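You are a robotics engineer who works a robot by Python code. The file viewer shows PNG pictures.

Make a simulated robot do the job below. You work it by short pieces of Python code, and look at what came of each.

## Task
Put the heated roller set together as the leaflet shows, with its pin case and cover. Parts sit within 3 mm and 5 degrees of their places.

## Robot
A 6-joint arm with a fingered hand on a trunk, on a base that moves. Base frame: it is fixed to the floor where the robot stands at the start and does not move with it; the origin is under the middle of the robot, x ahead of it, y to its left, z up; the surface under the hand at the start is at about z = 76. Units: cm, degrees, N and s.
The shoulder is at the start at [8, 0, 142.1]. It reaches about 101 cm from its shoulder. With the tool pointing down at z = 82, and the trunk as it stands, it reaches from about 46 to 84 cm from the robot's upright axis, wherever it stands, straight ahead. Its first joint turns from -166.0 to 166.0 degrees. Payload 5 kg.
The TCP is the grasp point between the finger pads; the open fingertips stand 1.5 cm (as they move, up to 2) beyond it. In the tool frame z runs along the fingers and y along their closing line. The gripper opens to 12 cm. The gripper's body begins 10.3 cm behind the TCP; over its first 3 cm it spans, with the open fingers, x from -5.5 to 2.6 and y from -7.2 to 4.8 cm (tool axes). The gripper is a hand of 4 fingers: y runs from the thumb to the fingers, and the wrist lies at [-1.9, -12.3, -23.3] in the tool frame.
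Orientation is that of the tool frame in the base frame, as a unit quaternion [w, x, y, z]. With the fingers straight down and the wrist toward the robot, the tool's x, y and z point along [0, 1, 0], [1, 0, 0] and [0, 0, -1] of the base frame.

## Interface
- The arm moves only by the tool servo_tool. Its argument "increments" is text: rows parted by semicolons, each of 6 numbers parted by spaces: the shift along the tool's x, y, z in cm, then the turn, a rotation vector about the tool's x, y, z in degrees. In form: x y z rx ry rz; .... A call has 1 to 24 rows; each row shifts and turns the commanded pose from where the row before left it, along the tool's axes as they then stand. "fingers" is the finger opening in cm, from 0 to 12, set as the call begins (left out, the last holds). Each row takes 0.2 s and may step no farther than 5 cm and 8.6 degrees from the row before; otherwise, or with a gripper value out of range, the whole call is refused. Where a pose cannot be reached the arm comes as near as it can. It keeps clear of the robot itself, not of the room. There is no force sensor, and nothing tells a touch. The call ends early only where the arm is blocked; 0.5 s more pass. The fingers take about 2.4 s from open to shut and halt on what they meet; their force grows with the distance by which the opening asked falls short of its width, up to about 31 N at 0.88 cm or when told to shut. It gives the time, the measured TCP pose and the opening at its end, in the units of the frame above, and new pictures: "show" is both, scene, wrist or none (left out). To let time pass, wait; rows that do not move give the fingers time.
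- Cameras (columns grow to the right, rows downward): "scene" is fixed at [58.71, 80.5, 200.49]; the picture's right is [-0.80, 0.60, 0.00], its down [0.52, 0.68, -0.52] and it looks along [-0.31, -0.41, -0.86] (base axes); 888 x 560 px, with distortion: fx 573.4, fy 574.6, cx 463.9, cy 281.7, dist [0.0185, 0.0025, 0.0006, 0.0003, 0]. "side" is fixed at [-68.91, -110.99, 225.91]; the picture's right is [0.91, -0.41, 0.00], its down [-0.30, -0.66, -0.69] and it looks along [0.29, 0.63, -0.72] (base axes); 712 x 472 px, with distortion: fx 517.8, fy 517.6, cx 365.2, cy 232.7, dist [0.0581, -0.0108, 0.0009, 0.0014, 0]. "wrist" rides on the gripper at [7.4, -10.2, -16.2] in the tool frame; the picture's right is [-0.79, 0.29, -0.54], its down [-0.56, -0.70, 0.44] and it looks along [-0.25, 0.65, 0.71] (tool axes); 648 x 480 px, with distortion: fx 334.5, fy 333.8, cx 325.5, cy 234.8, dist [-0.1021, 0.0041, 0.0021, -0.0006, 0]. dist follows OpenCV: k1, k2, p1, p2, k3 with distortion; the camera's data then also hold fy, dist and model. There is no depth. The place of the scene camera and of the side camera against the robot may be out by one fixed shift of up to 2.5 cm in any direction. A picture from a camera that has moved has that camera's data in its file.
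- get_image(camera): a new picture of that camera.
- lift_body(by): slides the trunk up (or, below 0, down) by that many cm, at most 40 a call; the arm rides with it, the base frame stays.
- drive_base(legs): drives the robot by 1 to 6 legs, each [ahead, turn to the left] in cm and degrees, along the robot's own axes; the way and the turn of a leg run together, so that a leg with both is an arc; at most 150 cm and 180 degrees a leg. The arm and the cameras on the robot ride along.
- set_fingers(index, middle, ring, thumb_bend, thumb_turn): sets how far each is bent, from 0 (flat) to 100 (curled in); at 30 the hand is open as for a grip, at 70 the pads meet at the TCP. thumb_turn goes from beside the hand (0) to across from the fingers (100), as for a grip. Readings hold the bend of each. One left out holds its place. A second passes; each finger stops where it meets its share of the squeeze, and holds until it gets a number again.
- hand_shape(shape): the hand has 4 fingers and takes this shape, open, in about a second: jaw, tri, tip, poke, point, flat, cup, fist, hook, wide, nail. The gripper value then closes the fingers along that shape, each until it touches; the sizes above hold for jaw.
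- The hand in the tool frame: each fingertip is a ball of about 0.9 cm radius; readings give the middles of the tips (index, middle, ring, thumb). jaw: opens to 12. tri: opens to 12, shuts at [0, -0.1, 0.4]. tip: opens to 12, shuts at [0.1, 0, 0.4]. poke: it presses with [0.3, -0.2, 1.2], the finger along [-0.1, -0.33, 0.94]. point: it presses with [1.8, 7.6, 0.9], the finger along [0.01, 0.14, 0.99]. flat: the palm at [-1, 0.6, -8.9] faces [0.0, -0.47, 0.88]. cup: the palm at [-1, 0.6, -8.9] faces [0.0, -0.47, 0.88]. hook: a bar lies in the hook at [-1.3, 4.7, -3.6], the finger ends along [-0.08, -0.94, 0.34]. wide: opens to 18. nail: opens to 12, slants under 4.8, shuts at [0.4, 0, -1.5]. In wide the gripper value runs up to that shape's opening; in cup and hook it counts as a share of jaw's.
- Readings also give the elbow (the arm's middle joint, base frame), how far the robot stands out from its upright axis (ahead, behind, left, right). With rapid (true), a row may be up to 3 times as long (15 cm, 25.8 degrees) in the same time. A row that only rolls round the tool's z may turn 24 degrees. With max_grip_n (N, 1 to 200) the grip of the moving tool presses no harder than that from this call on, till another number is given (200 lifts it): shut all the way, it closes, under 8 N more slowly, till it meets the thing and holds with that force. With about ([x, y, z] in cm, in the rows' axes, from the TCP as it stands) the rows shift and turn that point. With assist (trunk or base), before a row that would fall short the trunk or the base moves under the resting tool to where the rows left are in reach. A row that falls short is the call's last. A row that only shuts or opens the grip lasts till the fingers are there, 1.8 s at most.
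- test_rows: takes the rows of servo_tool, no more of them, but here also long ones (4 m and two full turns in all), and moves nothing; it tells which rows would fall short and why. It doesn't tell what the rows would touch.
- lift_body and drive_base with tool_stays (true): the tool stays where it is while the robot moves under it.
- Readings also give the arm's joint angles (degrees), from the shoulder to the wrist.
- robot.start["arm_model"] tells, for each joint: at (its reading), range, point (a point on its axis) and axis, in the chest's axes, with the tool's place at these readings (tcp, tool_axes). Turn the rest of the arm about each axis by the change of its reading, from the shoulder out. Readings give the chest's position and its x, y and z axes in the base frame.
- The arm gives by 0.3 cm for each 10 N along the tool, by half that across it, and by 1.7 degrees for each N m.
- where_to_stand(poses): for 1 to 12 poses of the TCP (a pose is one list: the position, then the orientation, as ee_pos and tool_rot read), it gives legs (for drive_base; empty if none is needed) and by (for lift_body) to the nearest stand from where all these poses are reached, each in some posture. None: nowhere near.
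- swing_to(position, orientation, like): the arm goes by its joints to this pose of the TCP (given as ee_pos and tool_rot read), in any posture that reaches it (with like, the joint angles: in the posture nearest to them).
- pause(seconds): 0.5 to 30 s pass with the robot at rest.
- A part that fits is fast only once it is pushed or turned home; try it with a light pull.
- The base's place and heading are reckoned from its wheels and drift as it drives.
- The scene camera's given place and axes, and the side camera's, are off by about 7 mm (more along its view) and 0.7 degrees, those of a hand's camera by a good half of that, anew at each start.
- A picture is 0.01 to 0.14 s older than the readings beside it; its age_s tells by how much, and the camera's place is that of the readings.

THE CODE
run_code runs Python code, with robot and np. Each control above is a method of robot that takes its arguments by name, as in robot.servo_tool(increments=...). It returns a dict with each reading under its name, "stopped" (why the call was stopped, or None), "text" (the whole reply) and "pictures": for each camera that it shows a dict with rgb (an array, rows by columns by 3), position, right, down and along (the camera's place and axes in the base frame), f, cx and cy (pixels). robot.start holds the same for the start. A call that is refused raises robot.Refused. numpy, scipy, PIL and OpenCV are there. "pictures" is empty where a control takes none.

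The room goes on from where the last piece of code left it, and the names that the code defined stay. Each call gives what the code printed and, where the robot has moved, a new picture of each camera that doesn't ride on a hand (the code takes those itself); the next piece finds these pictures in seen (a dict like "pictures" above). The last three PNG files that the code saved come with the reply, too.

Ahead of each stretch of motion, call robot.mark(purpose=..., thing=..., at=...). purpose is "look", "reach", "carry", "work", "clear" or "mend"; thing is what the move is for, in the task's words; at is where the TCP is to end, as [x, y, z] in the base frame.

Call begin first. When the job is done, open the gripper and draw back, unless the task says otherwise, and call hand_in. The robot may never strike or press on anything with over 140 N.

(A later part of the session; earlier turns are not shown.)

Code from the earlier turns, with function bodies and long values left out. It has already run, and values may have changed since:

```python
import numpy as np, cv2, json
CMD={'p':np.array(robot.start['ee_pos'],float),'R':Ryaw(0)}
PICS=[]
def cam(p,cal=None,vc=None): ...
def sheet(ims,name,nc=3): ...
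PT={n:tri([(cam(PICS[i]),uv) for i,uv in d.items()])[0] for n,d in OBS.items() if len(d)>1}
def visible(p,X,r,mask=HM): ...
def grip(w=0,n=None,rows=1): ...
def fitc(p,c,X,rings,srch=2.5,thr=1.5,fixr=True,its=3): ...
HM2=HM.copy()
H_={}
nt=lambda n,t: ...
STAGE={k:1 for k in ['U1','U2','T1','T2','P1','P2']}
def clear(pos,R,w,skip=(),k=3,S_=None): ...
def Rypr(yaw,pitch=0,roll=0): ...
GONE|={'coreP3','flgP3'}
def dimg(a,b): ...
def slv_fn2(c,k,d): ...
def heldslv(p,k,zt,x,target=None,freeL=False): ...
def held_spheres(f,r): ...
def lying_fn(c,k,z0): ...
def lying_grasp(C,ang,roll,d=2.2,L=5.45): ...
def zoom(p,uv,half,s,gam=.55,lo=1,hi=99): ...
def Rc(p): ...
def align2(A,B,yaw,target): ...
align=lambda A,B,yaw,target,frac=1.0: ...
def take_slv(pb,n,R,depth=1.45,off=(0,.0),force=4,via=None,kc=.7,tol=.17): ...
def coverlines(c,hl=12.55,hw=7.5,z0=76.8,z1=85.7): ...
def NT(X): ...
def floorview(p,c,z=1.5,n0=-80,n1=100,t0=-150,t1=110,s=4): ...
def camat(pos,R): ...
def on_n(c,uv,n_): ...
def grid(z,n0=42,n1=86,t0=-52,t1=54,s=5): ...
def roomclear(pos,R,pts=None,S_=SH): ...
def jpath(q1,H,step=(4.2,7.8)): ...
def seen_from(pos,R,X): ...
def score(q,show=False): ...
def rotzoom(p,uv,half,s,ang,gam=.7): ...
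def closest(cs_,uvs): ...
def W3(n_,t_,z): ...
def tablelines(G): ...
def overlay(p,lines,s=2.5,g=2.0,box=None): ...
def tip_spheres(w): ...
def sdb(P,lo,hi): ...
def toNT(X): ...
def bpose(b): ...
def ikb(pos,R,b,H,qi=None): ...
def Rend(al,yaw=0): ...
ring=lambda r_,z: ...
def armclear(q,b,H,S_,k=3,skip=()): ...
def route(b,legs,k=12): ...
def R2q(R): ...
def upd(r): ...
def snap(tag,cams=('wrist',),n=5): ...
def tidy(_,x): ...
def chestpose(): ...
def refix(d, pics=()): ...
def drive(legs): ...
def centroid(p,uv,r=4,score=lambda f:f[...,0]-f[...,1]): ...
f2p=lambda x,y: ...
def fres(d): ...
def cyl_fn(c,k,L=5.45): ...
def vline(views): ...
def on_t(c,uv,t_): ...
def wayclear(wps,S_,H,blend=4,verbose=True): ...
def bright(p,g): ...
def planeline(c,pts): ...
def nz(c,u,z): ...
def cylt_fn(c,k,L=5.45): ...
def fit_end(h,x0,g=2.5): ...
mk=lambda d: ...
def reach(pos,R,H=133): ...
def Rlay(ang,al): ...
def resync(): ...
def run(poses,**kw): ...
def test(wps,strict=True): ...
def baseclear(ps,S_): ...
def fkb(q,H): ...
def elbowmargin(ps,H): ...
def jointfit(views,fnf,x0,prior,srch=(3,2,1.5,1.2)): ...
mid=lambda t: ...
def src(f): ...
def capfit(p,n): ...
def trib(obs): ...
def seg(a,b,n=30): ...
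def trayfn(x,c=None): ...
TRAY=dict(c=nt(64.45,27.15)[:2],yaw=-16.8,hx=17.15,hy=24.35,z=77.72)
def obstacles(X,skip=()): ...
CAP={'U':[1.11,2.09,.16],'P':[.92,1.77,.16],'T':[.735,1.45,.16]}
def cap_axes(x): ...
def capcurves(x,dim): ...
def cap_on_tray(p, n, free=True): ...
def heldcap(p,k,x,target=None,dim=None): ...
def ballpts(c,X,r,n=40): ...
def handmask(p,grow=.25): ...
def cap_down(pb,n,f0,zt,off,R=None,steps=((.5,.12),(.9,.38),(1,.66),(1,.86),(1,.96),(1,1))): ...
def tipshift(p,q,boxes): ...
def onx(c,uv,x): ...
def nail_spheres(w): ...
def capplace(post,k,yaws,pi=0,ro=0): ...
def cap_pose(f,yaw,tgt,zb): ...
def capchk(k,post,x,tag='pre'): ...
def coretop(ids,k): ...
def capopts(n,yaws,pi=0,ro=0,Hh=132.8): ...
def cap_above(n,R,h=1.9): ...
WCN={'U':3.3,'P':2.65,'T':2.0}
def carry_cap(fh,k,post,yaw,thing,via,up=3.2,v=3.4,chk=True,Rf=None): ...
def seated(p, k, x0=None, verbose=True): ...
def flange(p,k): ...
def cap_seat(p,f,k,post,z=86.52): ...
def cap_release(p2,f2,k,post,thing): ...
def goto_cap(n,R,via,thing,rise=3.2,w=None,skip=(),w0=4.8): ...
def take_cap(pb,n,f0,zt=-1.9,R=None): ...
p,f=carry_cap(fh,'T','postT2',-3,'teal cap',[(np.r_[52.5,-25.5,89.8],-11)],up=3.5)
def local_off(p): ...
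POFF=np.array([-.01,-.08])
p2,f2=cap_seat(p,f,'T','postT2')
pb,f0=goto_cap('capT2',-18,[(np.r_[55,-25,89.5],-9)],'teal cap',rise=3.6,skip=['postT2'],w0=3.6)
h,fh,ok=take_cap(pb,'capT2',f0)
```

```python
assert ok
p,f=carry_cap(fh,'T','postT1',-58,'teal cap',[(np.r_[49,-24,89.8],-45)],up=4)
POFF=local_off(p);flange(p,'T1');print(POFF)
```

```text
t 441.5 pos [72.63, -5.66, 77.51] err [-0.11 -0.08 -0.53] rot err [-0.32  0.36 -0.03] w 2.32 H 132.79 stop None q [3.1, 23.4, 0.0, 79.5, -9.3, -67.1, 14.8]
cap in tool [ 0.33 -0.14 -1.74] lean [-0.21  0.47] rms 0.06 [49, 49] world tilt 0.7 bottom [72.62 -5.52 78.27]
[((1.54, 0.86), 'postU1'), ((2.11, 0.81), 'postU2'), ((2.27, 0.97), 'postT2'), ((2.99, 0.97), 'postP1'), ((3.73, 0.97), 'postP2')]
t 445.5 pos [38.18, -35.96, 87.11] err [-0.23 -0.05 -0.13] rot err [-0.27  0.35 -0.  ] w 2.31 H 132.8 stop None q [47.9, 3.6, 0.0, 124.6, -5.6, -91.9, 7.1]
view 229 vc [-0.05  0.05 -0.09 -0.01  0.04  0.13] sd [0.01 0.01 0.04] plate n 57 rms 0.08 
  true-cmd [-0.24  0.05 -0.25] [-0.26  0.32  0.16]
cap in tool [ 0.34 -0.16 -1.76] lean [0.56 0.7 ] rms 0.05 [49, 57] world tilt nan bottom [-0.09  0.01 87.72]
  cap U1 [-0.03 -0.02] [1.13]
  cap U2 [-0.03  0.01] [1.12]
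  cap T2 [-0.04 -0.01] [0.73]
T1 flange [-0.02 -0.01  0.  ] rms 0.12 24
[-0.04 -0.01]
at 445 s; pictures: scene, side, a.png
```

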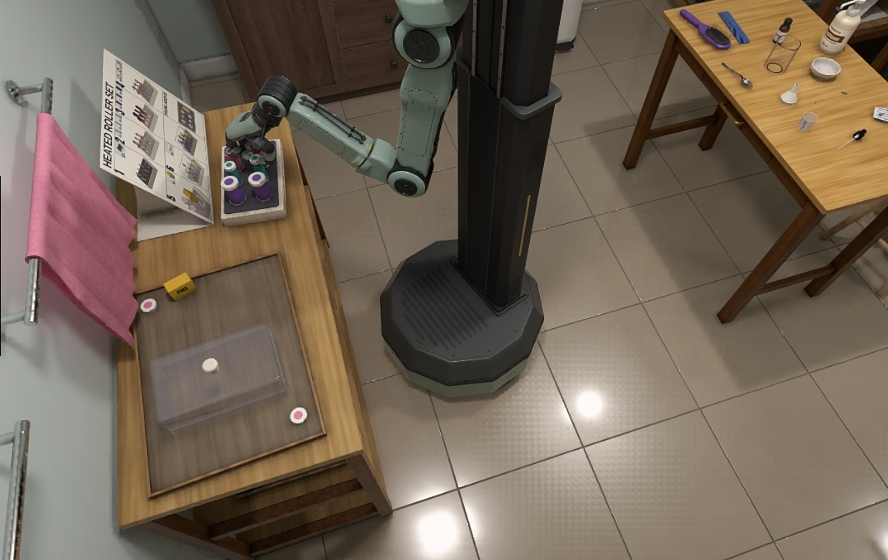

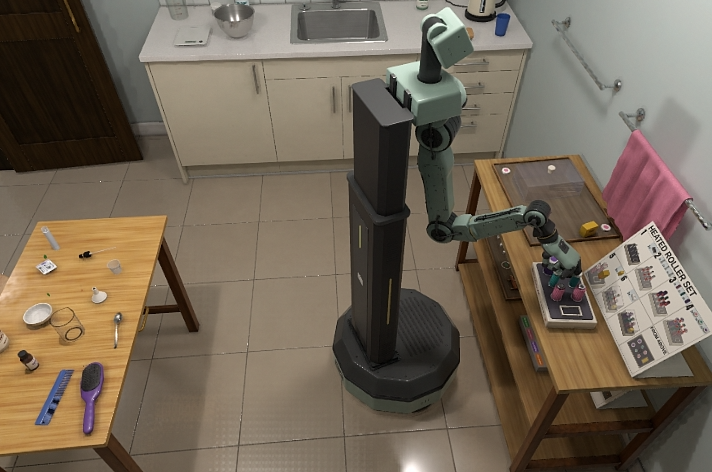

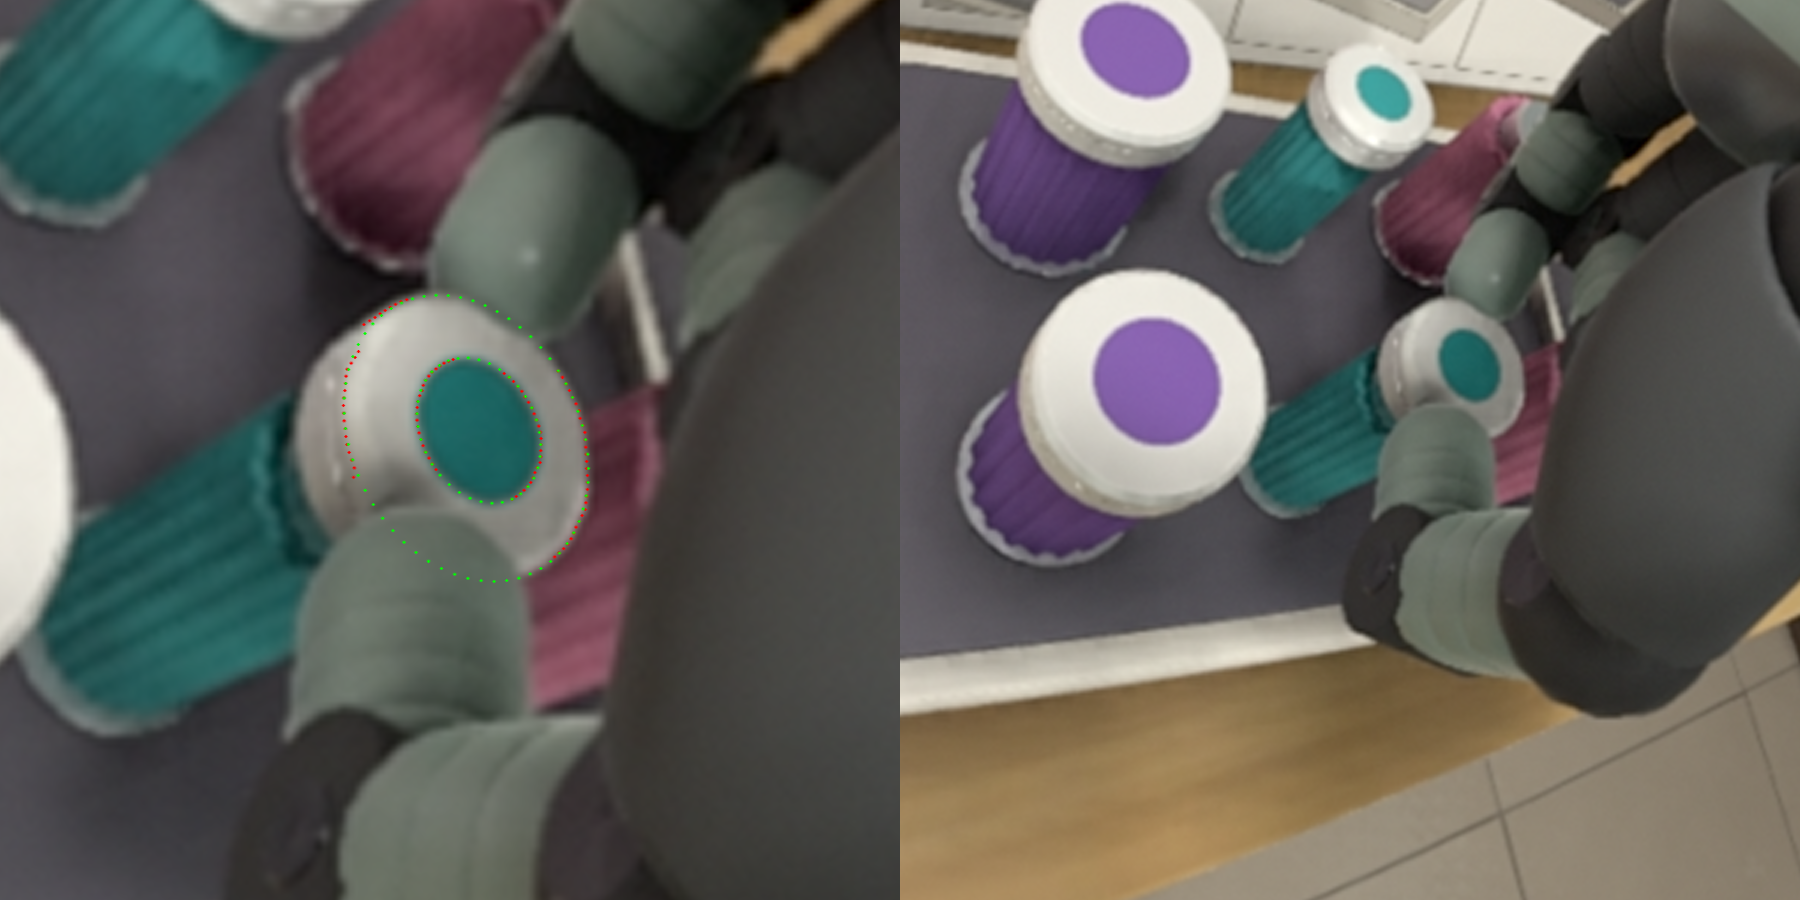

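```python
p2,f2=cap_seat(p,f,'T','postT1',86.58)
q,fq=cap_release(p2,f2,'T','postT1','teal cap')
capopts('capP2',(25,32,38,44,50))
capplace('postP2','P',range(-80,41,10));capplace('postP1','P',range(-80,41,10))
```

```text
t 447.1 pos [38.31, -35.93, 85.98] err [-0.15 -0.   -0.13] rot err [-0.38  0.32  0.11] w 2.31 H 132.8 stop None q [47.8, 2.8, 0.0, 123.5, -5.7, -89.9, 7.3]
view 230 vc [-0.04  0.   -0.04 -0.01  0.02  0.05] sd [0.01 0.01 0.03] plate n 57 rms 0.10 
  true-cmd [-0.24  0.07 -0.23] [-0.36  0.32  0.17]
cap in tool [ 0.37 -0.17 -1.82] lean [ 0.38 -0.3 ] rms 0.04 [49, 55] world tilt 0.6 bottom [-0.03  0.06 86.65]
t 448.6 pos [38.29, -35.89, 85.91] err [-0.17  0.04 -0.2 ] rot err [-0.24  0.24 -0.  ] w 3.64 H 132.8 stop None q [47.8, 2.7, 0.0, 123.4, -5.7, -89.9, 7.3]
cap in tool [ 0.35 -0.19 -1.89] lean [ 0.62 -0.21] rms 0.06 [72, 104] world tilt 0.6 bottom [-0.03  0.07 86.68]
[[ 0.3   2.85 -1.48]
 [ 0.28 -2.79 -1.59]]
   capP2 25 [(-0.1, 'rim'), (1.65, 'cover'), (10.52, 'knob')] el86 w-66
   capP2 32 [(0.11, 'rim'), (1.84, 'cover'), (10.57, 'knob')] el85 w-67
   capP2 38 [(0.34, 'rim'), (1.42, 'cover'), (10.45, 'knob')] el84 w-67
   capP2 44 [(0.5, 'rim'), (1.03, 'cover'), (10.27, 'knob')] el82 w-69
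   capP2 50 [(0.35, 'rim'), (0.64, 'cover'), (10.0, 'knob')] el80 w-70
   postP2 -80 [(0.84, 'postT2'), (1.09, 'postT1')] el108 w-90 el110 w-94
   postP2 -70 [(0.71, 'postT1'), (1.52, 'postT2')] el109 w-87 el111 w-92
   postP2 -60 [(0.74, 'postT1'), (1.79, 'postP1')] el109 w-86 el112 w-90
   postP2 -50 [(1.17, 'postT1'), (1.2, 'postP1')] el109 w-85 el111 w-90
   postP2 -40 [(0.62, 'postP1'), (1.89, 'postT1')] el107 w-86 el110 w-91
   postP2 -30 [(0.41, 'postP1'), (2.79, 'postT1')] el105 w-88 el108 w-92
   postP2 -20 [(0.44, 'postP1'), (3.71, 'postT2')] el102 w-90 el105 w-94
   postP2 -10 [(0.7, 'postP1'), (3.2, 'postT2')] el98 w-93 el101 w-97
   postP2 0 [(1.32, 'postP1'), (2.67, 'postT2')] el94 w-97 el97 w-101
   postP2 10 [(1.92, 'postP1'), (2.08, 'postT2')] el90 w-101 el92 w-104
   postP2 20 [(1.41, 'postT2'), (2.57, 'postP1')] el85 w-105 el87 w-108
   postP2 30 [(0.73, 'postT2'), (3.21, 'postP1')] el79 w-109 el82 w-112
   postP2 40 [(0.1, 'postT2'), (3.72, 'postP1')] el74 w-112 --
   postP1 -80 [(0.84, 'postT1'), (3.13, 'postP2')] el118 w-92 el121 w-97
   postP1 -70 [(1.54, 'postT1'), (2.55, 'postP2')] el119 w-89 el122 w-94
   postP1 -60 [(1.98, 'postP2'), (2.21, 'postT1')] el119 w-88 el122 w-93
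   postP1 -50 [(1.5, 'postP2'), (2.73, 'postT1')] el119 w-88 el121 w-93
   postP1 -40 [(1.08, 'postP2'), (3.24, 'postT1')] el117 w-89 el120 w-94
   postP1 -30 [(0.87, 'postP2'), (3.73, 'postT1')] el115 w-92 el118 w-97
   postP1 -20 [(0.91, 'postP2'), (3.13, 'postT2')] el112 w-95 el115 w-99
   postP1 -10 [(1.21, 'postP2'), (2.54, 'postT2')] el109 w-99 el111 w-103
   postP1 0 [(1.64, 'postP2'), (2.13, 'postT2')] el105 w-103 el107 w-106
   postP1 10 [(1.94, 'postT2'), (2.07, 'postP2')] el101 w-107 el103 w-110
   postP1 20 [(1.44, 'postT1'), (1.97, 'postP2')] el96 w-111 el99 w-114
   postP1 30 [(0.76, 'postT1'), (2.03, 'postP2')] -- --
   postP1 40 [(0.13, 'postT1'), (2.27, 'postP2')] -- --
at 449 s; pictures: scene, side, a.png
```

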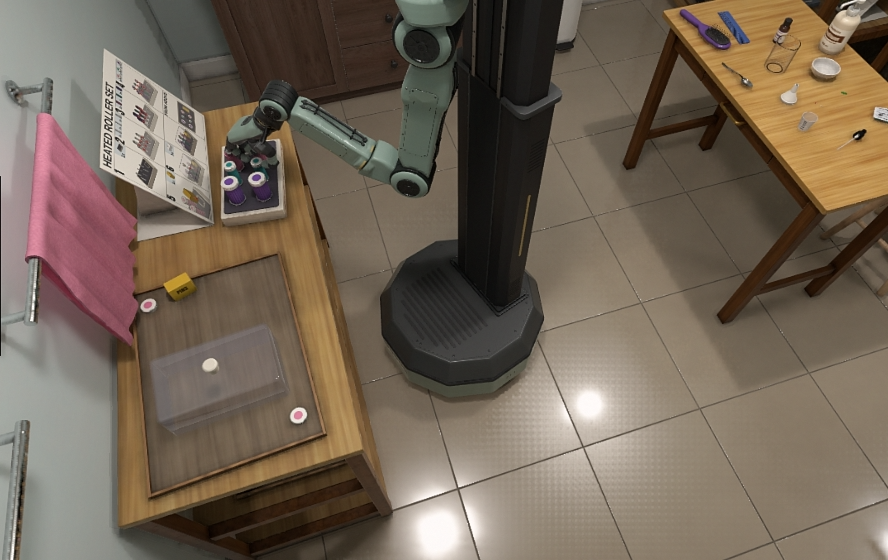

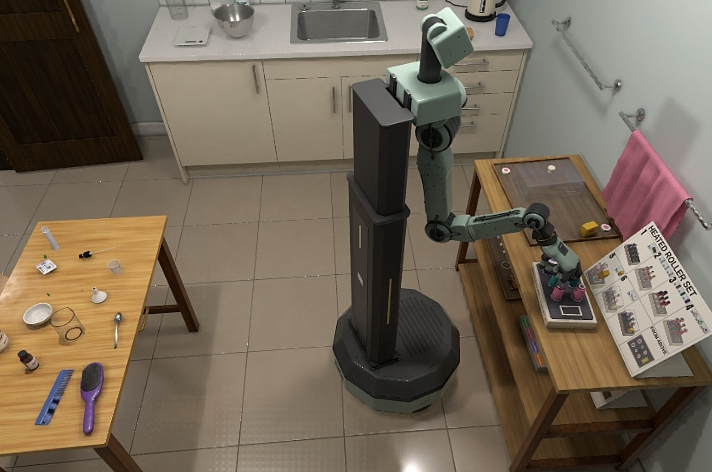

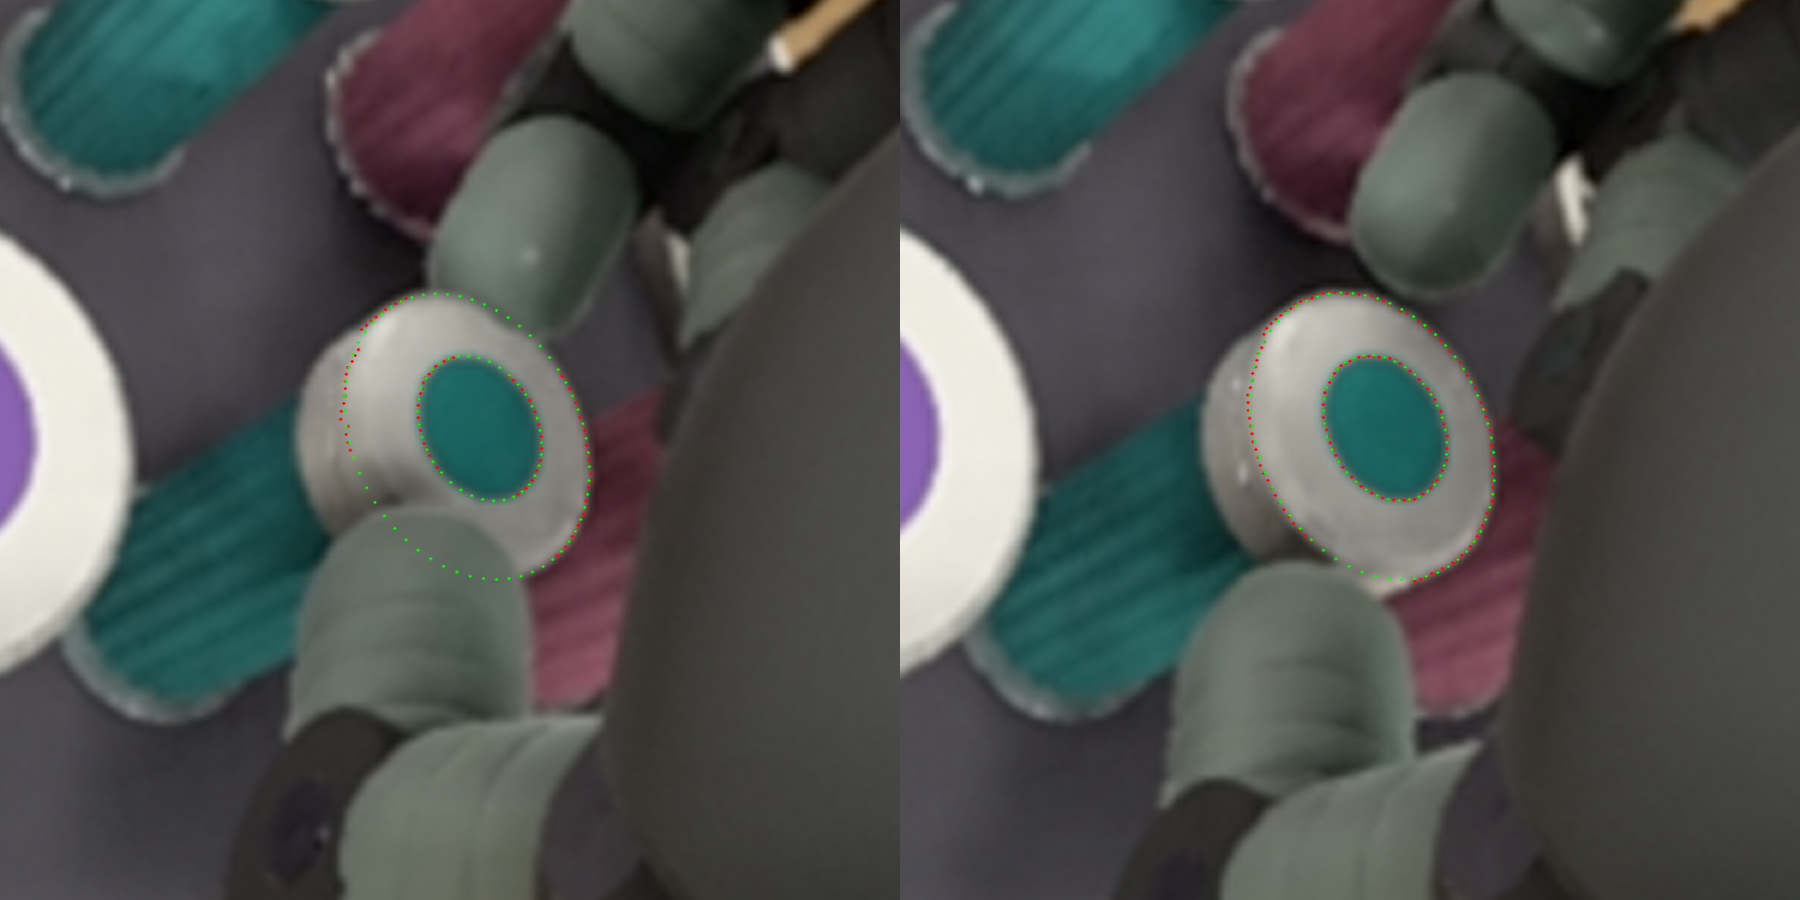

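```python
ims=[]
for i in(218,190,173,126):
    L=[seg(nt(81,-16,82)if False else np.r_[nt(81,-16)[:2],82],np.r_[nt(81,21)[:2],82],38),seg(np.r_[nt(82.5,-16)[:2],82],np.r_[nt(82.5,21)[:2],82],38),seg(np.r_[nt(81,8)[:2],77],np.r_[nt(81,8)[:2],97],21)]
    ims.append(overlay(PICS[i],L,1.5,2.0))
sheet(ims,'a.png',2)
S_=nail_spheres(4.2)
for yaw in(50,60,70,80,90,-100,-110,-120):
    for ro in (20,28,36,44):
        R=Rypr(yaw,0,-ro if yaw>0 else ro);pos=PT['capP1']-[0,0,.15]-R@[.3,0,-1.55]
        print(yaw,ro,clear(pos,R,0,['capP1'],3,S_),reach(pos,R,132.8),reach(pos,R,122))
```

```text
50 20 [(-2.91, 'towel'), (-0.21, 'rim'), (1.49, 'box')] el40 w-59 el60 w-75
50 28 [(-2.09, 'towel'), (-0.24, 'rim'), (0.91, 'box')] el50 w-55 el68 w-71
50 36 [(-1.59, 'towel'), (-0.29, 'rim'), (0.3, 'box')] el57 w-50 el74 w-65
50 44 [(-1.75, 'towel'), (-0.35, 'box'), (-0.34, 'rim')] el61 w-43 el78 w-59
60 20 [(-2.46, 'towel'), (-0.23, 'rim'), (1.9, 'leaflet')] el26 w-60 el53 w-78
60 28 [(-1.6, 'towel'), (-0.25, 'rim'), (1.42, 'box')] el42 w-59 el62 w-75
60 36 [(-1.59, 'towel'), (-0.3, 'rim'), (0.8, 'box')] el51 w-55 el69 w-70
60 44 [(-1.33, 'towel'), (-0.37, 'rim'), (0.12, 'box')] el56 w-50 el74 w-64
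70 20 [(-1.94, 'towel'), (-0.56, 'leaflet'), (-0.31, 'rim')] -- el43 w-81
70 28 [(-1.35, 'towel'), (-0.31, 'rim'), (1.6, 'leaflet')] el28 w-62 el55 w-78
70 36 [(-1.36, 'towel'), (-0.33, 'rim'), (1.28, 'box')] el41 w-60 el62 w-74
70 44 [(-0.77, 'towel'), (-0.37, 'rim'), (0.59, 'box')] el48 w-56 el68 w-69
80 20 [(-1.96, 'leaflet'), (-1.83, 'towel'), (-0.3, 'rim')] -- el26 w-81
80 28 [(-1.35, 'towel'), (-0.59, 'leaflet'), (-0.32, 'rim')] -- el44 w-82
80 36 [(-1.12, 'towel'), (-0.34, 'rim'), (0.56, 'leaflet')] el23 w-63 el54 w-79
80 44 [(-0.53, 'towel'), (-0.37, 'rim'), (0.91, 'box')] el35 w-62 el60 w-75
90 20 [(-2.96, 'towel'), (-2.47, 'leaflet'), (-0.21, 'rim')] -- --
90 28 [(-3.51, 'leaflet'), (-1.34, 'towel'), (-0.25, 'rim')] -- el26 w-83
90 36 [(-1.95, 'leaflet'), (-1.03, 'towel'), (-0.3, 'rim')] -- el41 w-83
90 44 [(-0.65, 'leaflet'), (-0.46, 'towel'), (-0.37, 'rim')] -- el49 w-81
-100 20 [(-0.64, 'box'), (-0.42, 'towel'), (-0.1, 'rim')] el36 w-70 el59 w-86
-100 28 [(-1.0, 'box'), (-0.14, 'rim'), (0.47, 'towel')] el45 w-67 el65 w-81
-100 36 [(-1.26, 'box'), (-0.39, 'rim'), (0.94, 'towel')] el50 w-62 el70 w-75
-100 44 [(-1.78, 'box'), (-0.39, 'rim'), (1.41, 'towel')] el53 w-56 el73 w-69
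-110 20 [(-2.37, 'towel'), (-0.87, 'box'), (-0.09, 'rim')] -- el49 w-89
-110 28 [(-1.03, 'box'), (-0.12, 'rim'), (0.05, 'towel')] el31 w-70 el57 w-86
-110 36 [(-1.14, 'box'), (-0.15, 'rim'), (1.78, 'towel')] el39 w-67 el62 w-81
-110 44 [(-2.15, 'box'), (-0.19, 'rim'), (2.15, 'towel')] el42 w-63 el65 w-75
-120 20 [(-4.27, 'towel'), (-1.24, 'box'), (-0.01, 'rim')] -- el35 w-91
-120 28 [(-2.01, 'box'), (-1.89, 'towel'), (-0.02, 'rim')] -- el45 w-89
-120 36 [(-2.33, 'box'), (-0.04, 'rim'), (0.47, 'towel')] -- el51 w-86
-120 44 [(-2.44, 'box'), (-0.11, 'rim'), (1.49, 'towel')] el11 w-65 el55 w-82
at 449 s; pictures: a.png
```

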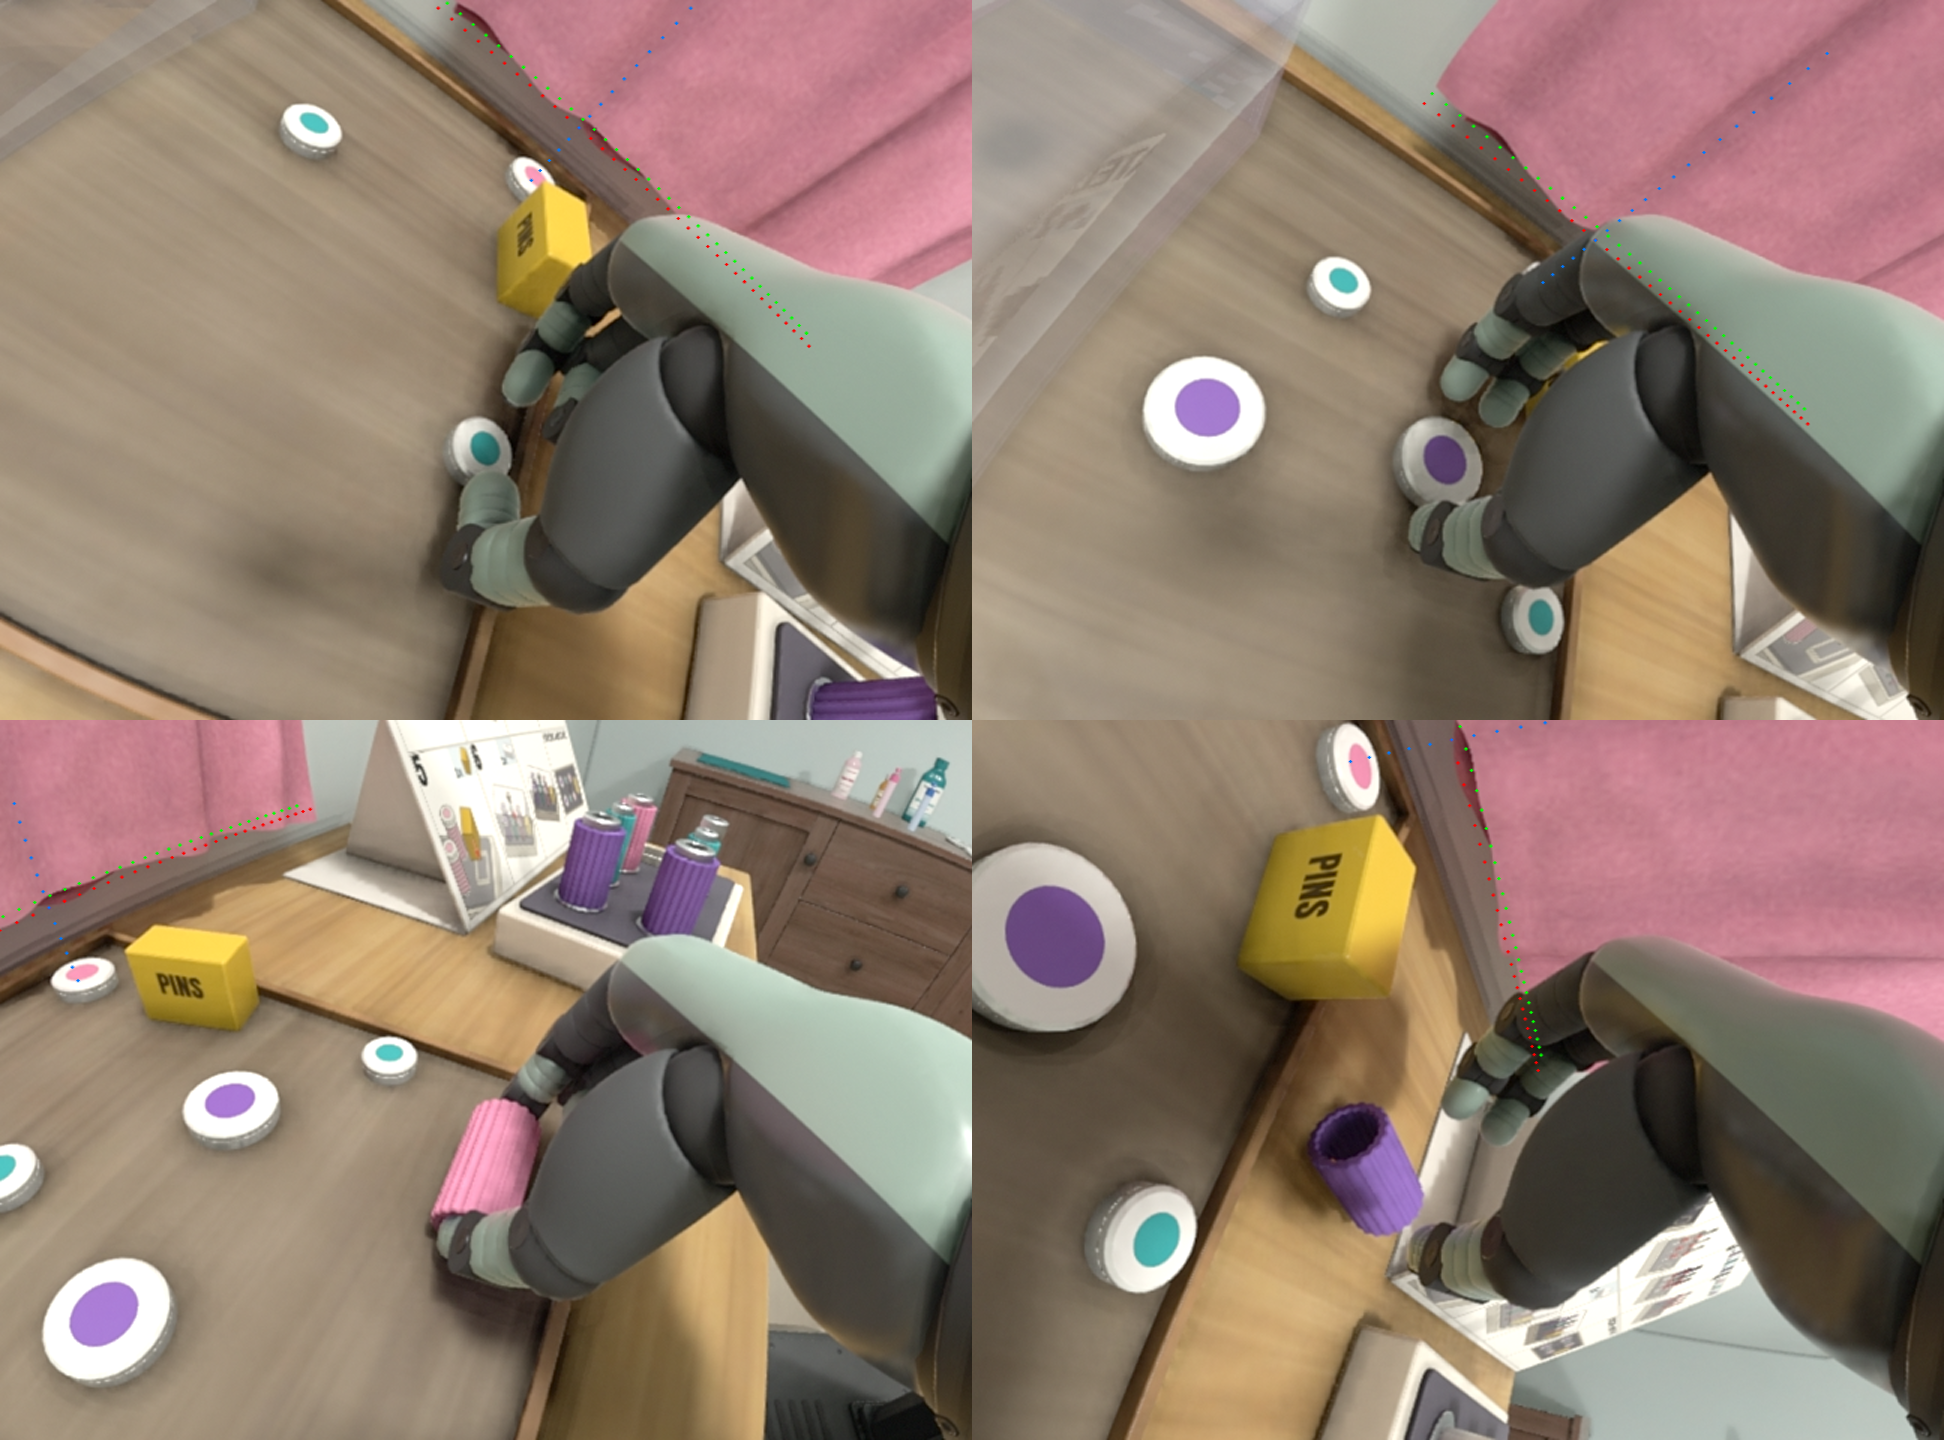

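```python
pb,f0=goto_cap('capP2',43,[(np.r_[47,-12,90],-25),(np.r_[60,23,88],36)],'pink cap',rise=3.6,skip=['postT1'],w0=3.6,w=4.2)
sheet([overlay(pb,[cv[0] for cv in trayfn(np.r_[TRAY['c'],TRAY['yaw'],TRAY['hx'],TRAY['hy'],TRAY['z'],.6])],2.5,1.6,(150,100,520,480))],'b.png',1)
```

```text
[((1.25, 0.98), 'cover'), ((1.42, 0.98), 'capP2'), ((1.89, 0.0), 'postT2'), ((2.03, 0.0), 'postU1'), ((2.32, 0.98), 'rim')]
t 453.6 pos [63.16, 26.02, 77.99] err [-0.18 -0.   -0.47] rot err [0.17 0.68 0.13] w 4.1 H 132.8 stop None q [-19.1, 20.3, 0.0, 85.2, 15.6, -72.2, -25.0]
view 232 vc [0. 0. 0. 0. 0. 0.] sd [0.08 0.08 0.08] plate n 0 rms 0.00 
  true-cmd [-0.19  0.06 -0.53] [0.04 0.61 0.13]
capP2 moved [-0.16 -0.09] dims [0.94 1.79 0.18] rms 0.05 [65, 90] in tool [ 0.31 -0.17 -0.03 -0.01  0.01]
[[ 0.24  3.01 -1.36]
 [ 0.3  -3.1  -1.54]]
at 454 s; pictures: scene, side, a.png, b.png
```

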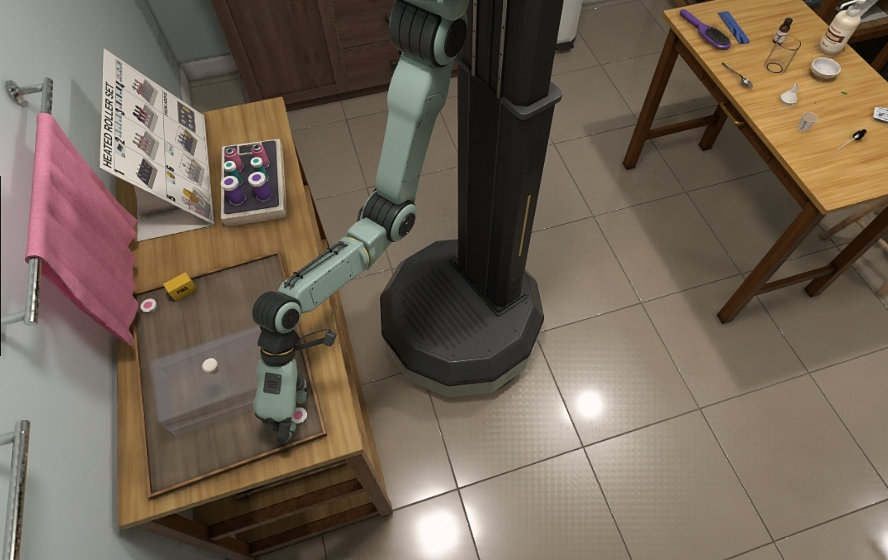

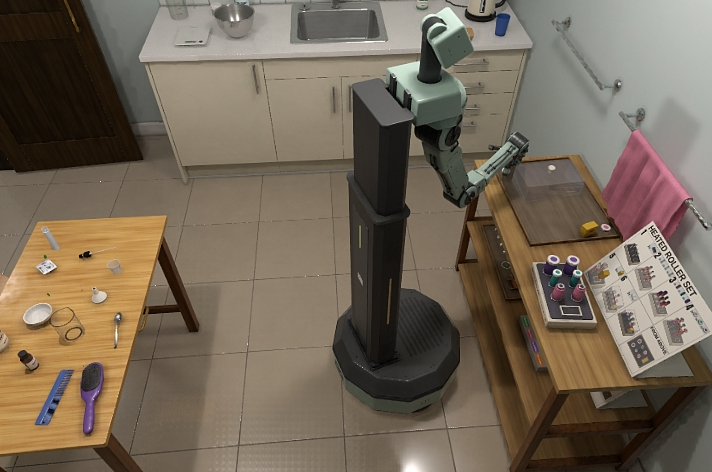

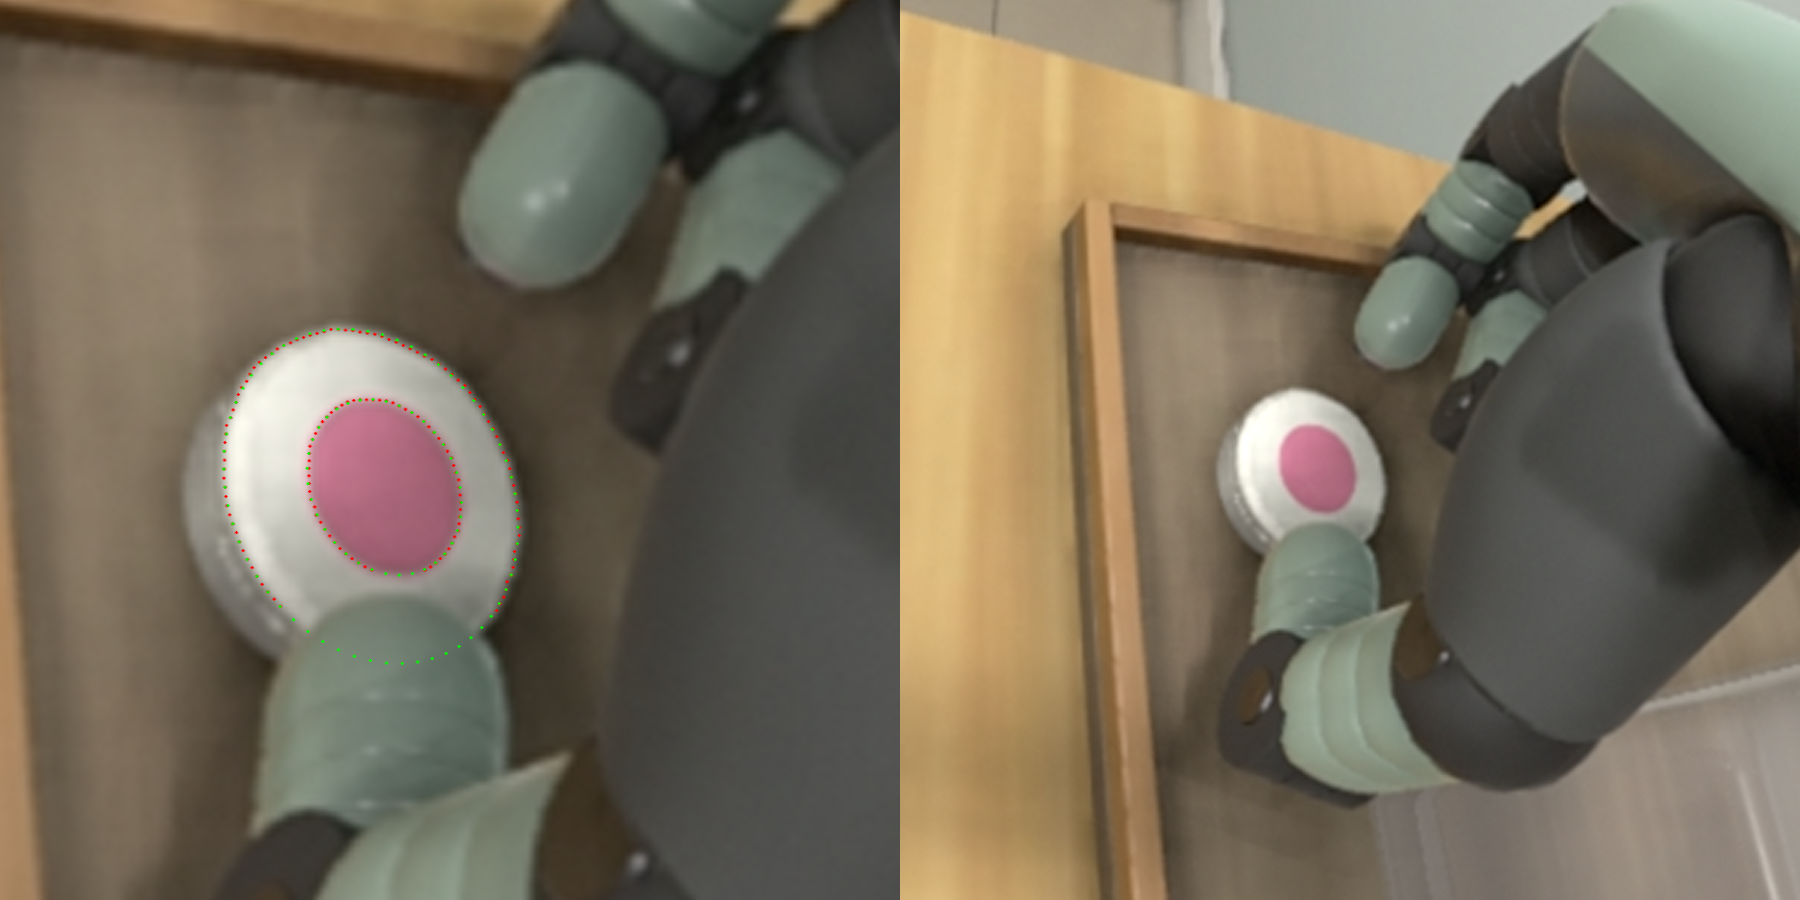

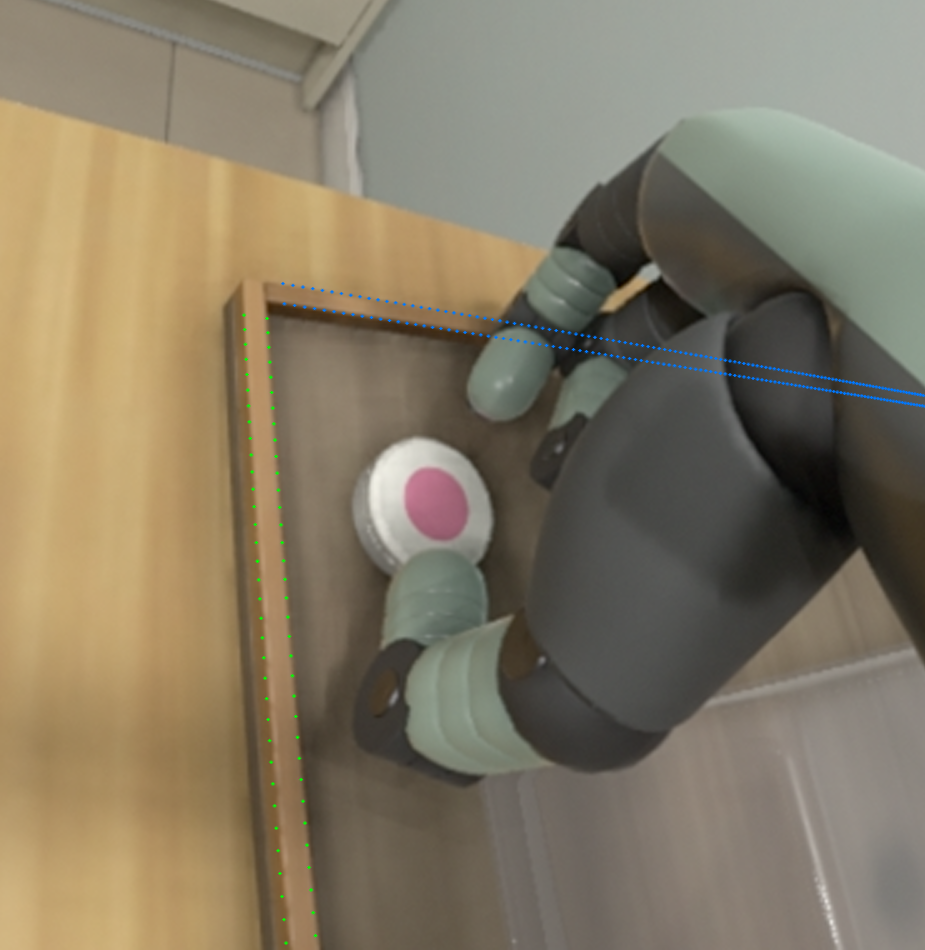

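```python
NO=np.array([.29,-.02])
h,fh,ok=take_cap(pb,'capP2',f0,zt=-1.92)
```

```text
t 454.9 pos [63.13, 25.74, 76.23] err [-0.09 -0.2  -0.34] rot err [-0.2   0.33  0.26] w 4.24 H 132.8 stop None q [-19.2, 19.4, 0.0, 83.4, 15.4, -68.9, -26.0]
view 233 vc [0. 0. 0. 0. 0. 0.] sd [0.08 0.08 0.08] plate n 0 rms 0.00 
  true-cmd [ 0.04 -0.09 -0.22] [-0.2   0.21  0.18]
cap in tool [ 0.43 -0.1  -1.87] lean [ 0.58 -0.22] rms 0.06 [72, 96] world tilt nan bottom [ 0.05 -0.1  77.18]
offset [ 0.14 -0.08 -0.07] z by pose -1.61 held up 0.31
NOT GRIPPED
at 455 s; pictures: scene, side, a.png
```

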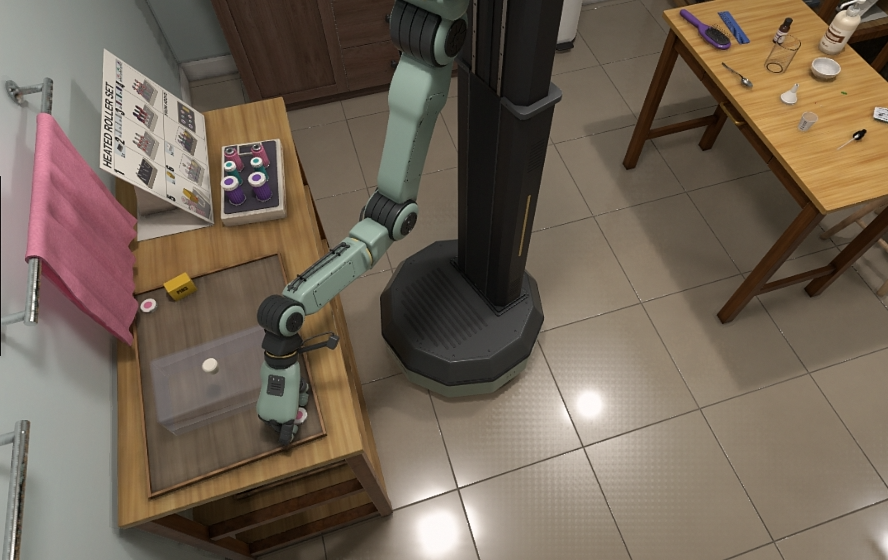

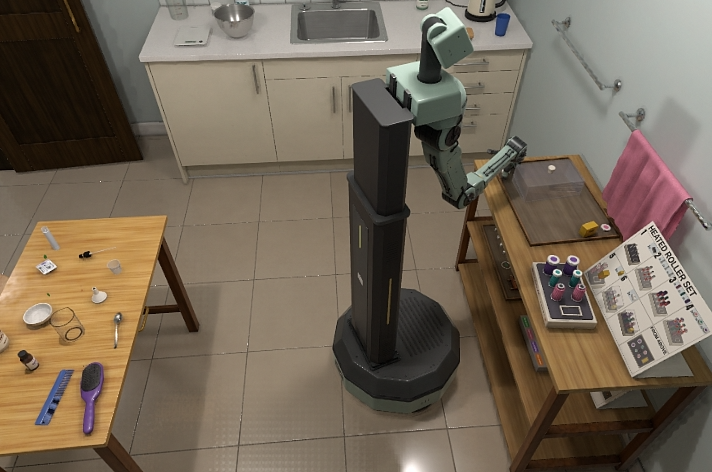

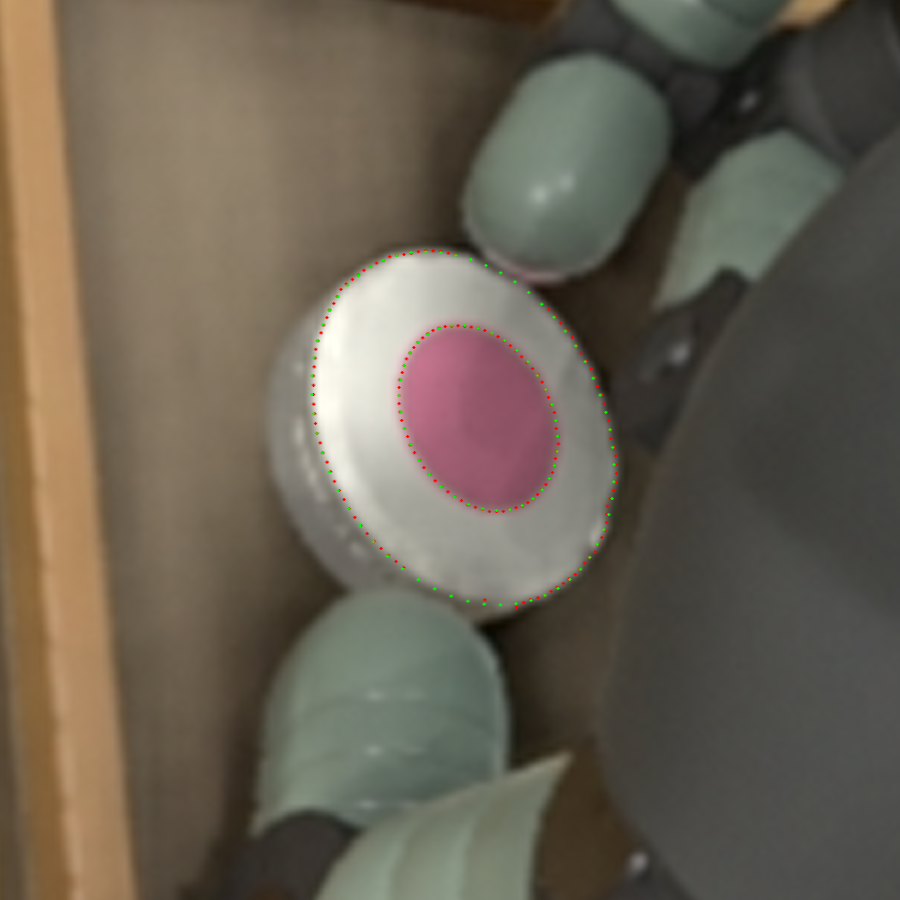

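```python
c_=CMD['p'].copy();Rr=CMD['R'];run([(c_+Rr@[.11,-.02,-.1],Rr)])
a=snap('at capP2 b');fa=heldcap(a,'P',fh['x'])
assert abs(fa['x'][0]-.3-(-1.8-fa['x'][2])*.5)<.09 and fa['x'][2]<-1.72
grip(WCN['P'],5);GONE.add('capP2')
h=snap('held capP2');fh=heldcap(h,'P',fa['x'])
DIMP=list(H_['dim']);CAP['P']=list(H_['dim'])
p,f=carry_cap(fh,'P','postP2',7,'pink cap',[(np.r_[58.5,21,89.5],38),(np.r_[47,-24,90.3],14)],up=8,v=4.2)
POFF=local_off(p);flange(p,'P2');print(POFF)
```

```text
t 455.3 pos [63.09, 25.76, 76.25] err [-0.04 -0.24 -0.42] rot err [-0.24  0.23  0.  ] w 4.24 H 132.8 stop None q [-19.2, 19.3, 0.0, 83.5, 15.3, -69.0, -25.9]
cap in tool [ 0.4  -0.09 -1.87] lean [0.65 0.03] rms 0.05 [72, 96] world tilt 0.3 bottom [62.87 26.1  77.18]
t 456.6 pos [62.9, 25.92, 76.26] err [-0.23 -0.08 -0.41] rot err [0.02 0.24 0.05] w 3.14 H 132.8 stop None q [-19.3, 19.2, 0.0, 83.7, 15.3, -68.9, -25.8]
[[0.3, 2.4, -1.51], [-1.09, -0.4, -6.25], [-3.26, -0.81, -7.12], [0.28, -2.54, -1.74]]
cap in tool [ 0.31 -0.2  -1.88] lean [ 0.6 -0.1] rms 0.06 [72, 66] world tilt 0.6 bottom [62.61 26.01 77.06]
t 457.6 pos [62.93, 25.97, 77.53] err [-0.2  -0.03 -0.54] rot err [-0.24  0.23  0.15] w 2.94 H 132.79 stop None q [-19.4, 19.5, 0.0, 85.5, 15.0, -70.9, -25.1]
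cap in tool [ 0.34 -0.13 -1.76] lean [ 0.51 -1.77] rms 0.07 [70, 71] world tilt 1.7 bottom [62.55 26.09 78.24]
[((1.56, 0.91), 'postT2'), ((1.61, 0.0), 'cover'), ((2.03, 0.84), 'postU2'), ((2.61, 0.81), 'postU1'), ((2.71, 0.88), 'postT1')]
t 462.8 pos [42.34, -43.98, 86.97] err [-0.21 -0.02 -0.27] rot err [-0.02  0.42 -0.17] w 2.91 H 132.8 stop None q [63.3, 24.9, 0.0, 92.6, 36.4, -100.1, -58.8]
view 237 vc [ 0.01 -0.05 -0.03  0.28 -0.16  0.12] sd [0.01 0.04 0.02] plate n 68 rms 0.11 capP1[ 0.  -0.1]
  true-cmd [-0.28 -0.17 -0.46] [ 0.19  0.27 -0.13]
cap in tool [ 0.32 -0.23 -1.71] lean [0.62 2.02] rms 0.05 [68, 51] world tilt 3.5 bottom [-0.17 -0.27 87.44]
  cap U1 [-0.06 -0.16] [1.14]
  cap U2 [-0.05 -0.12] [1.13]
  cap T1 [-0.11 -0.23] [0.74]
  cap T2 [-0.1 -0.2] [0.73]
P2 flange [-0.07 -0.1   0.  ] rms 0.21 40
[-0.08 -0.18]
at 463 s; pictures: scene, side, a.png
```

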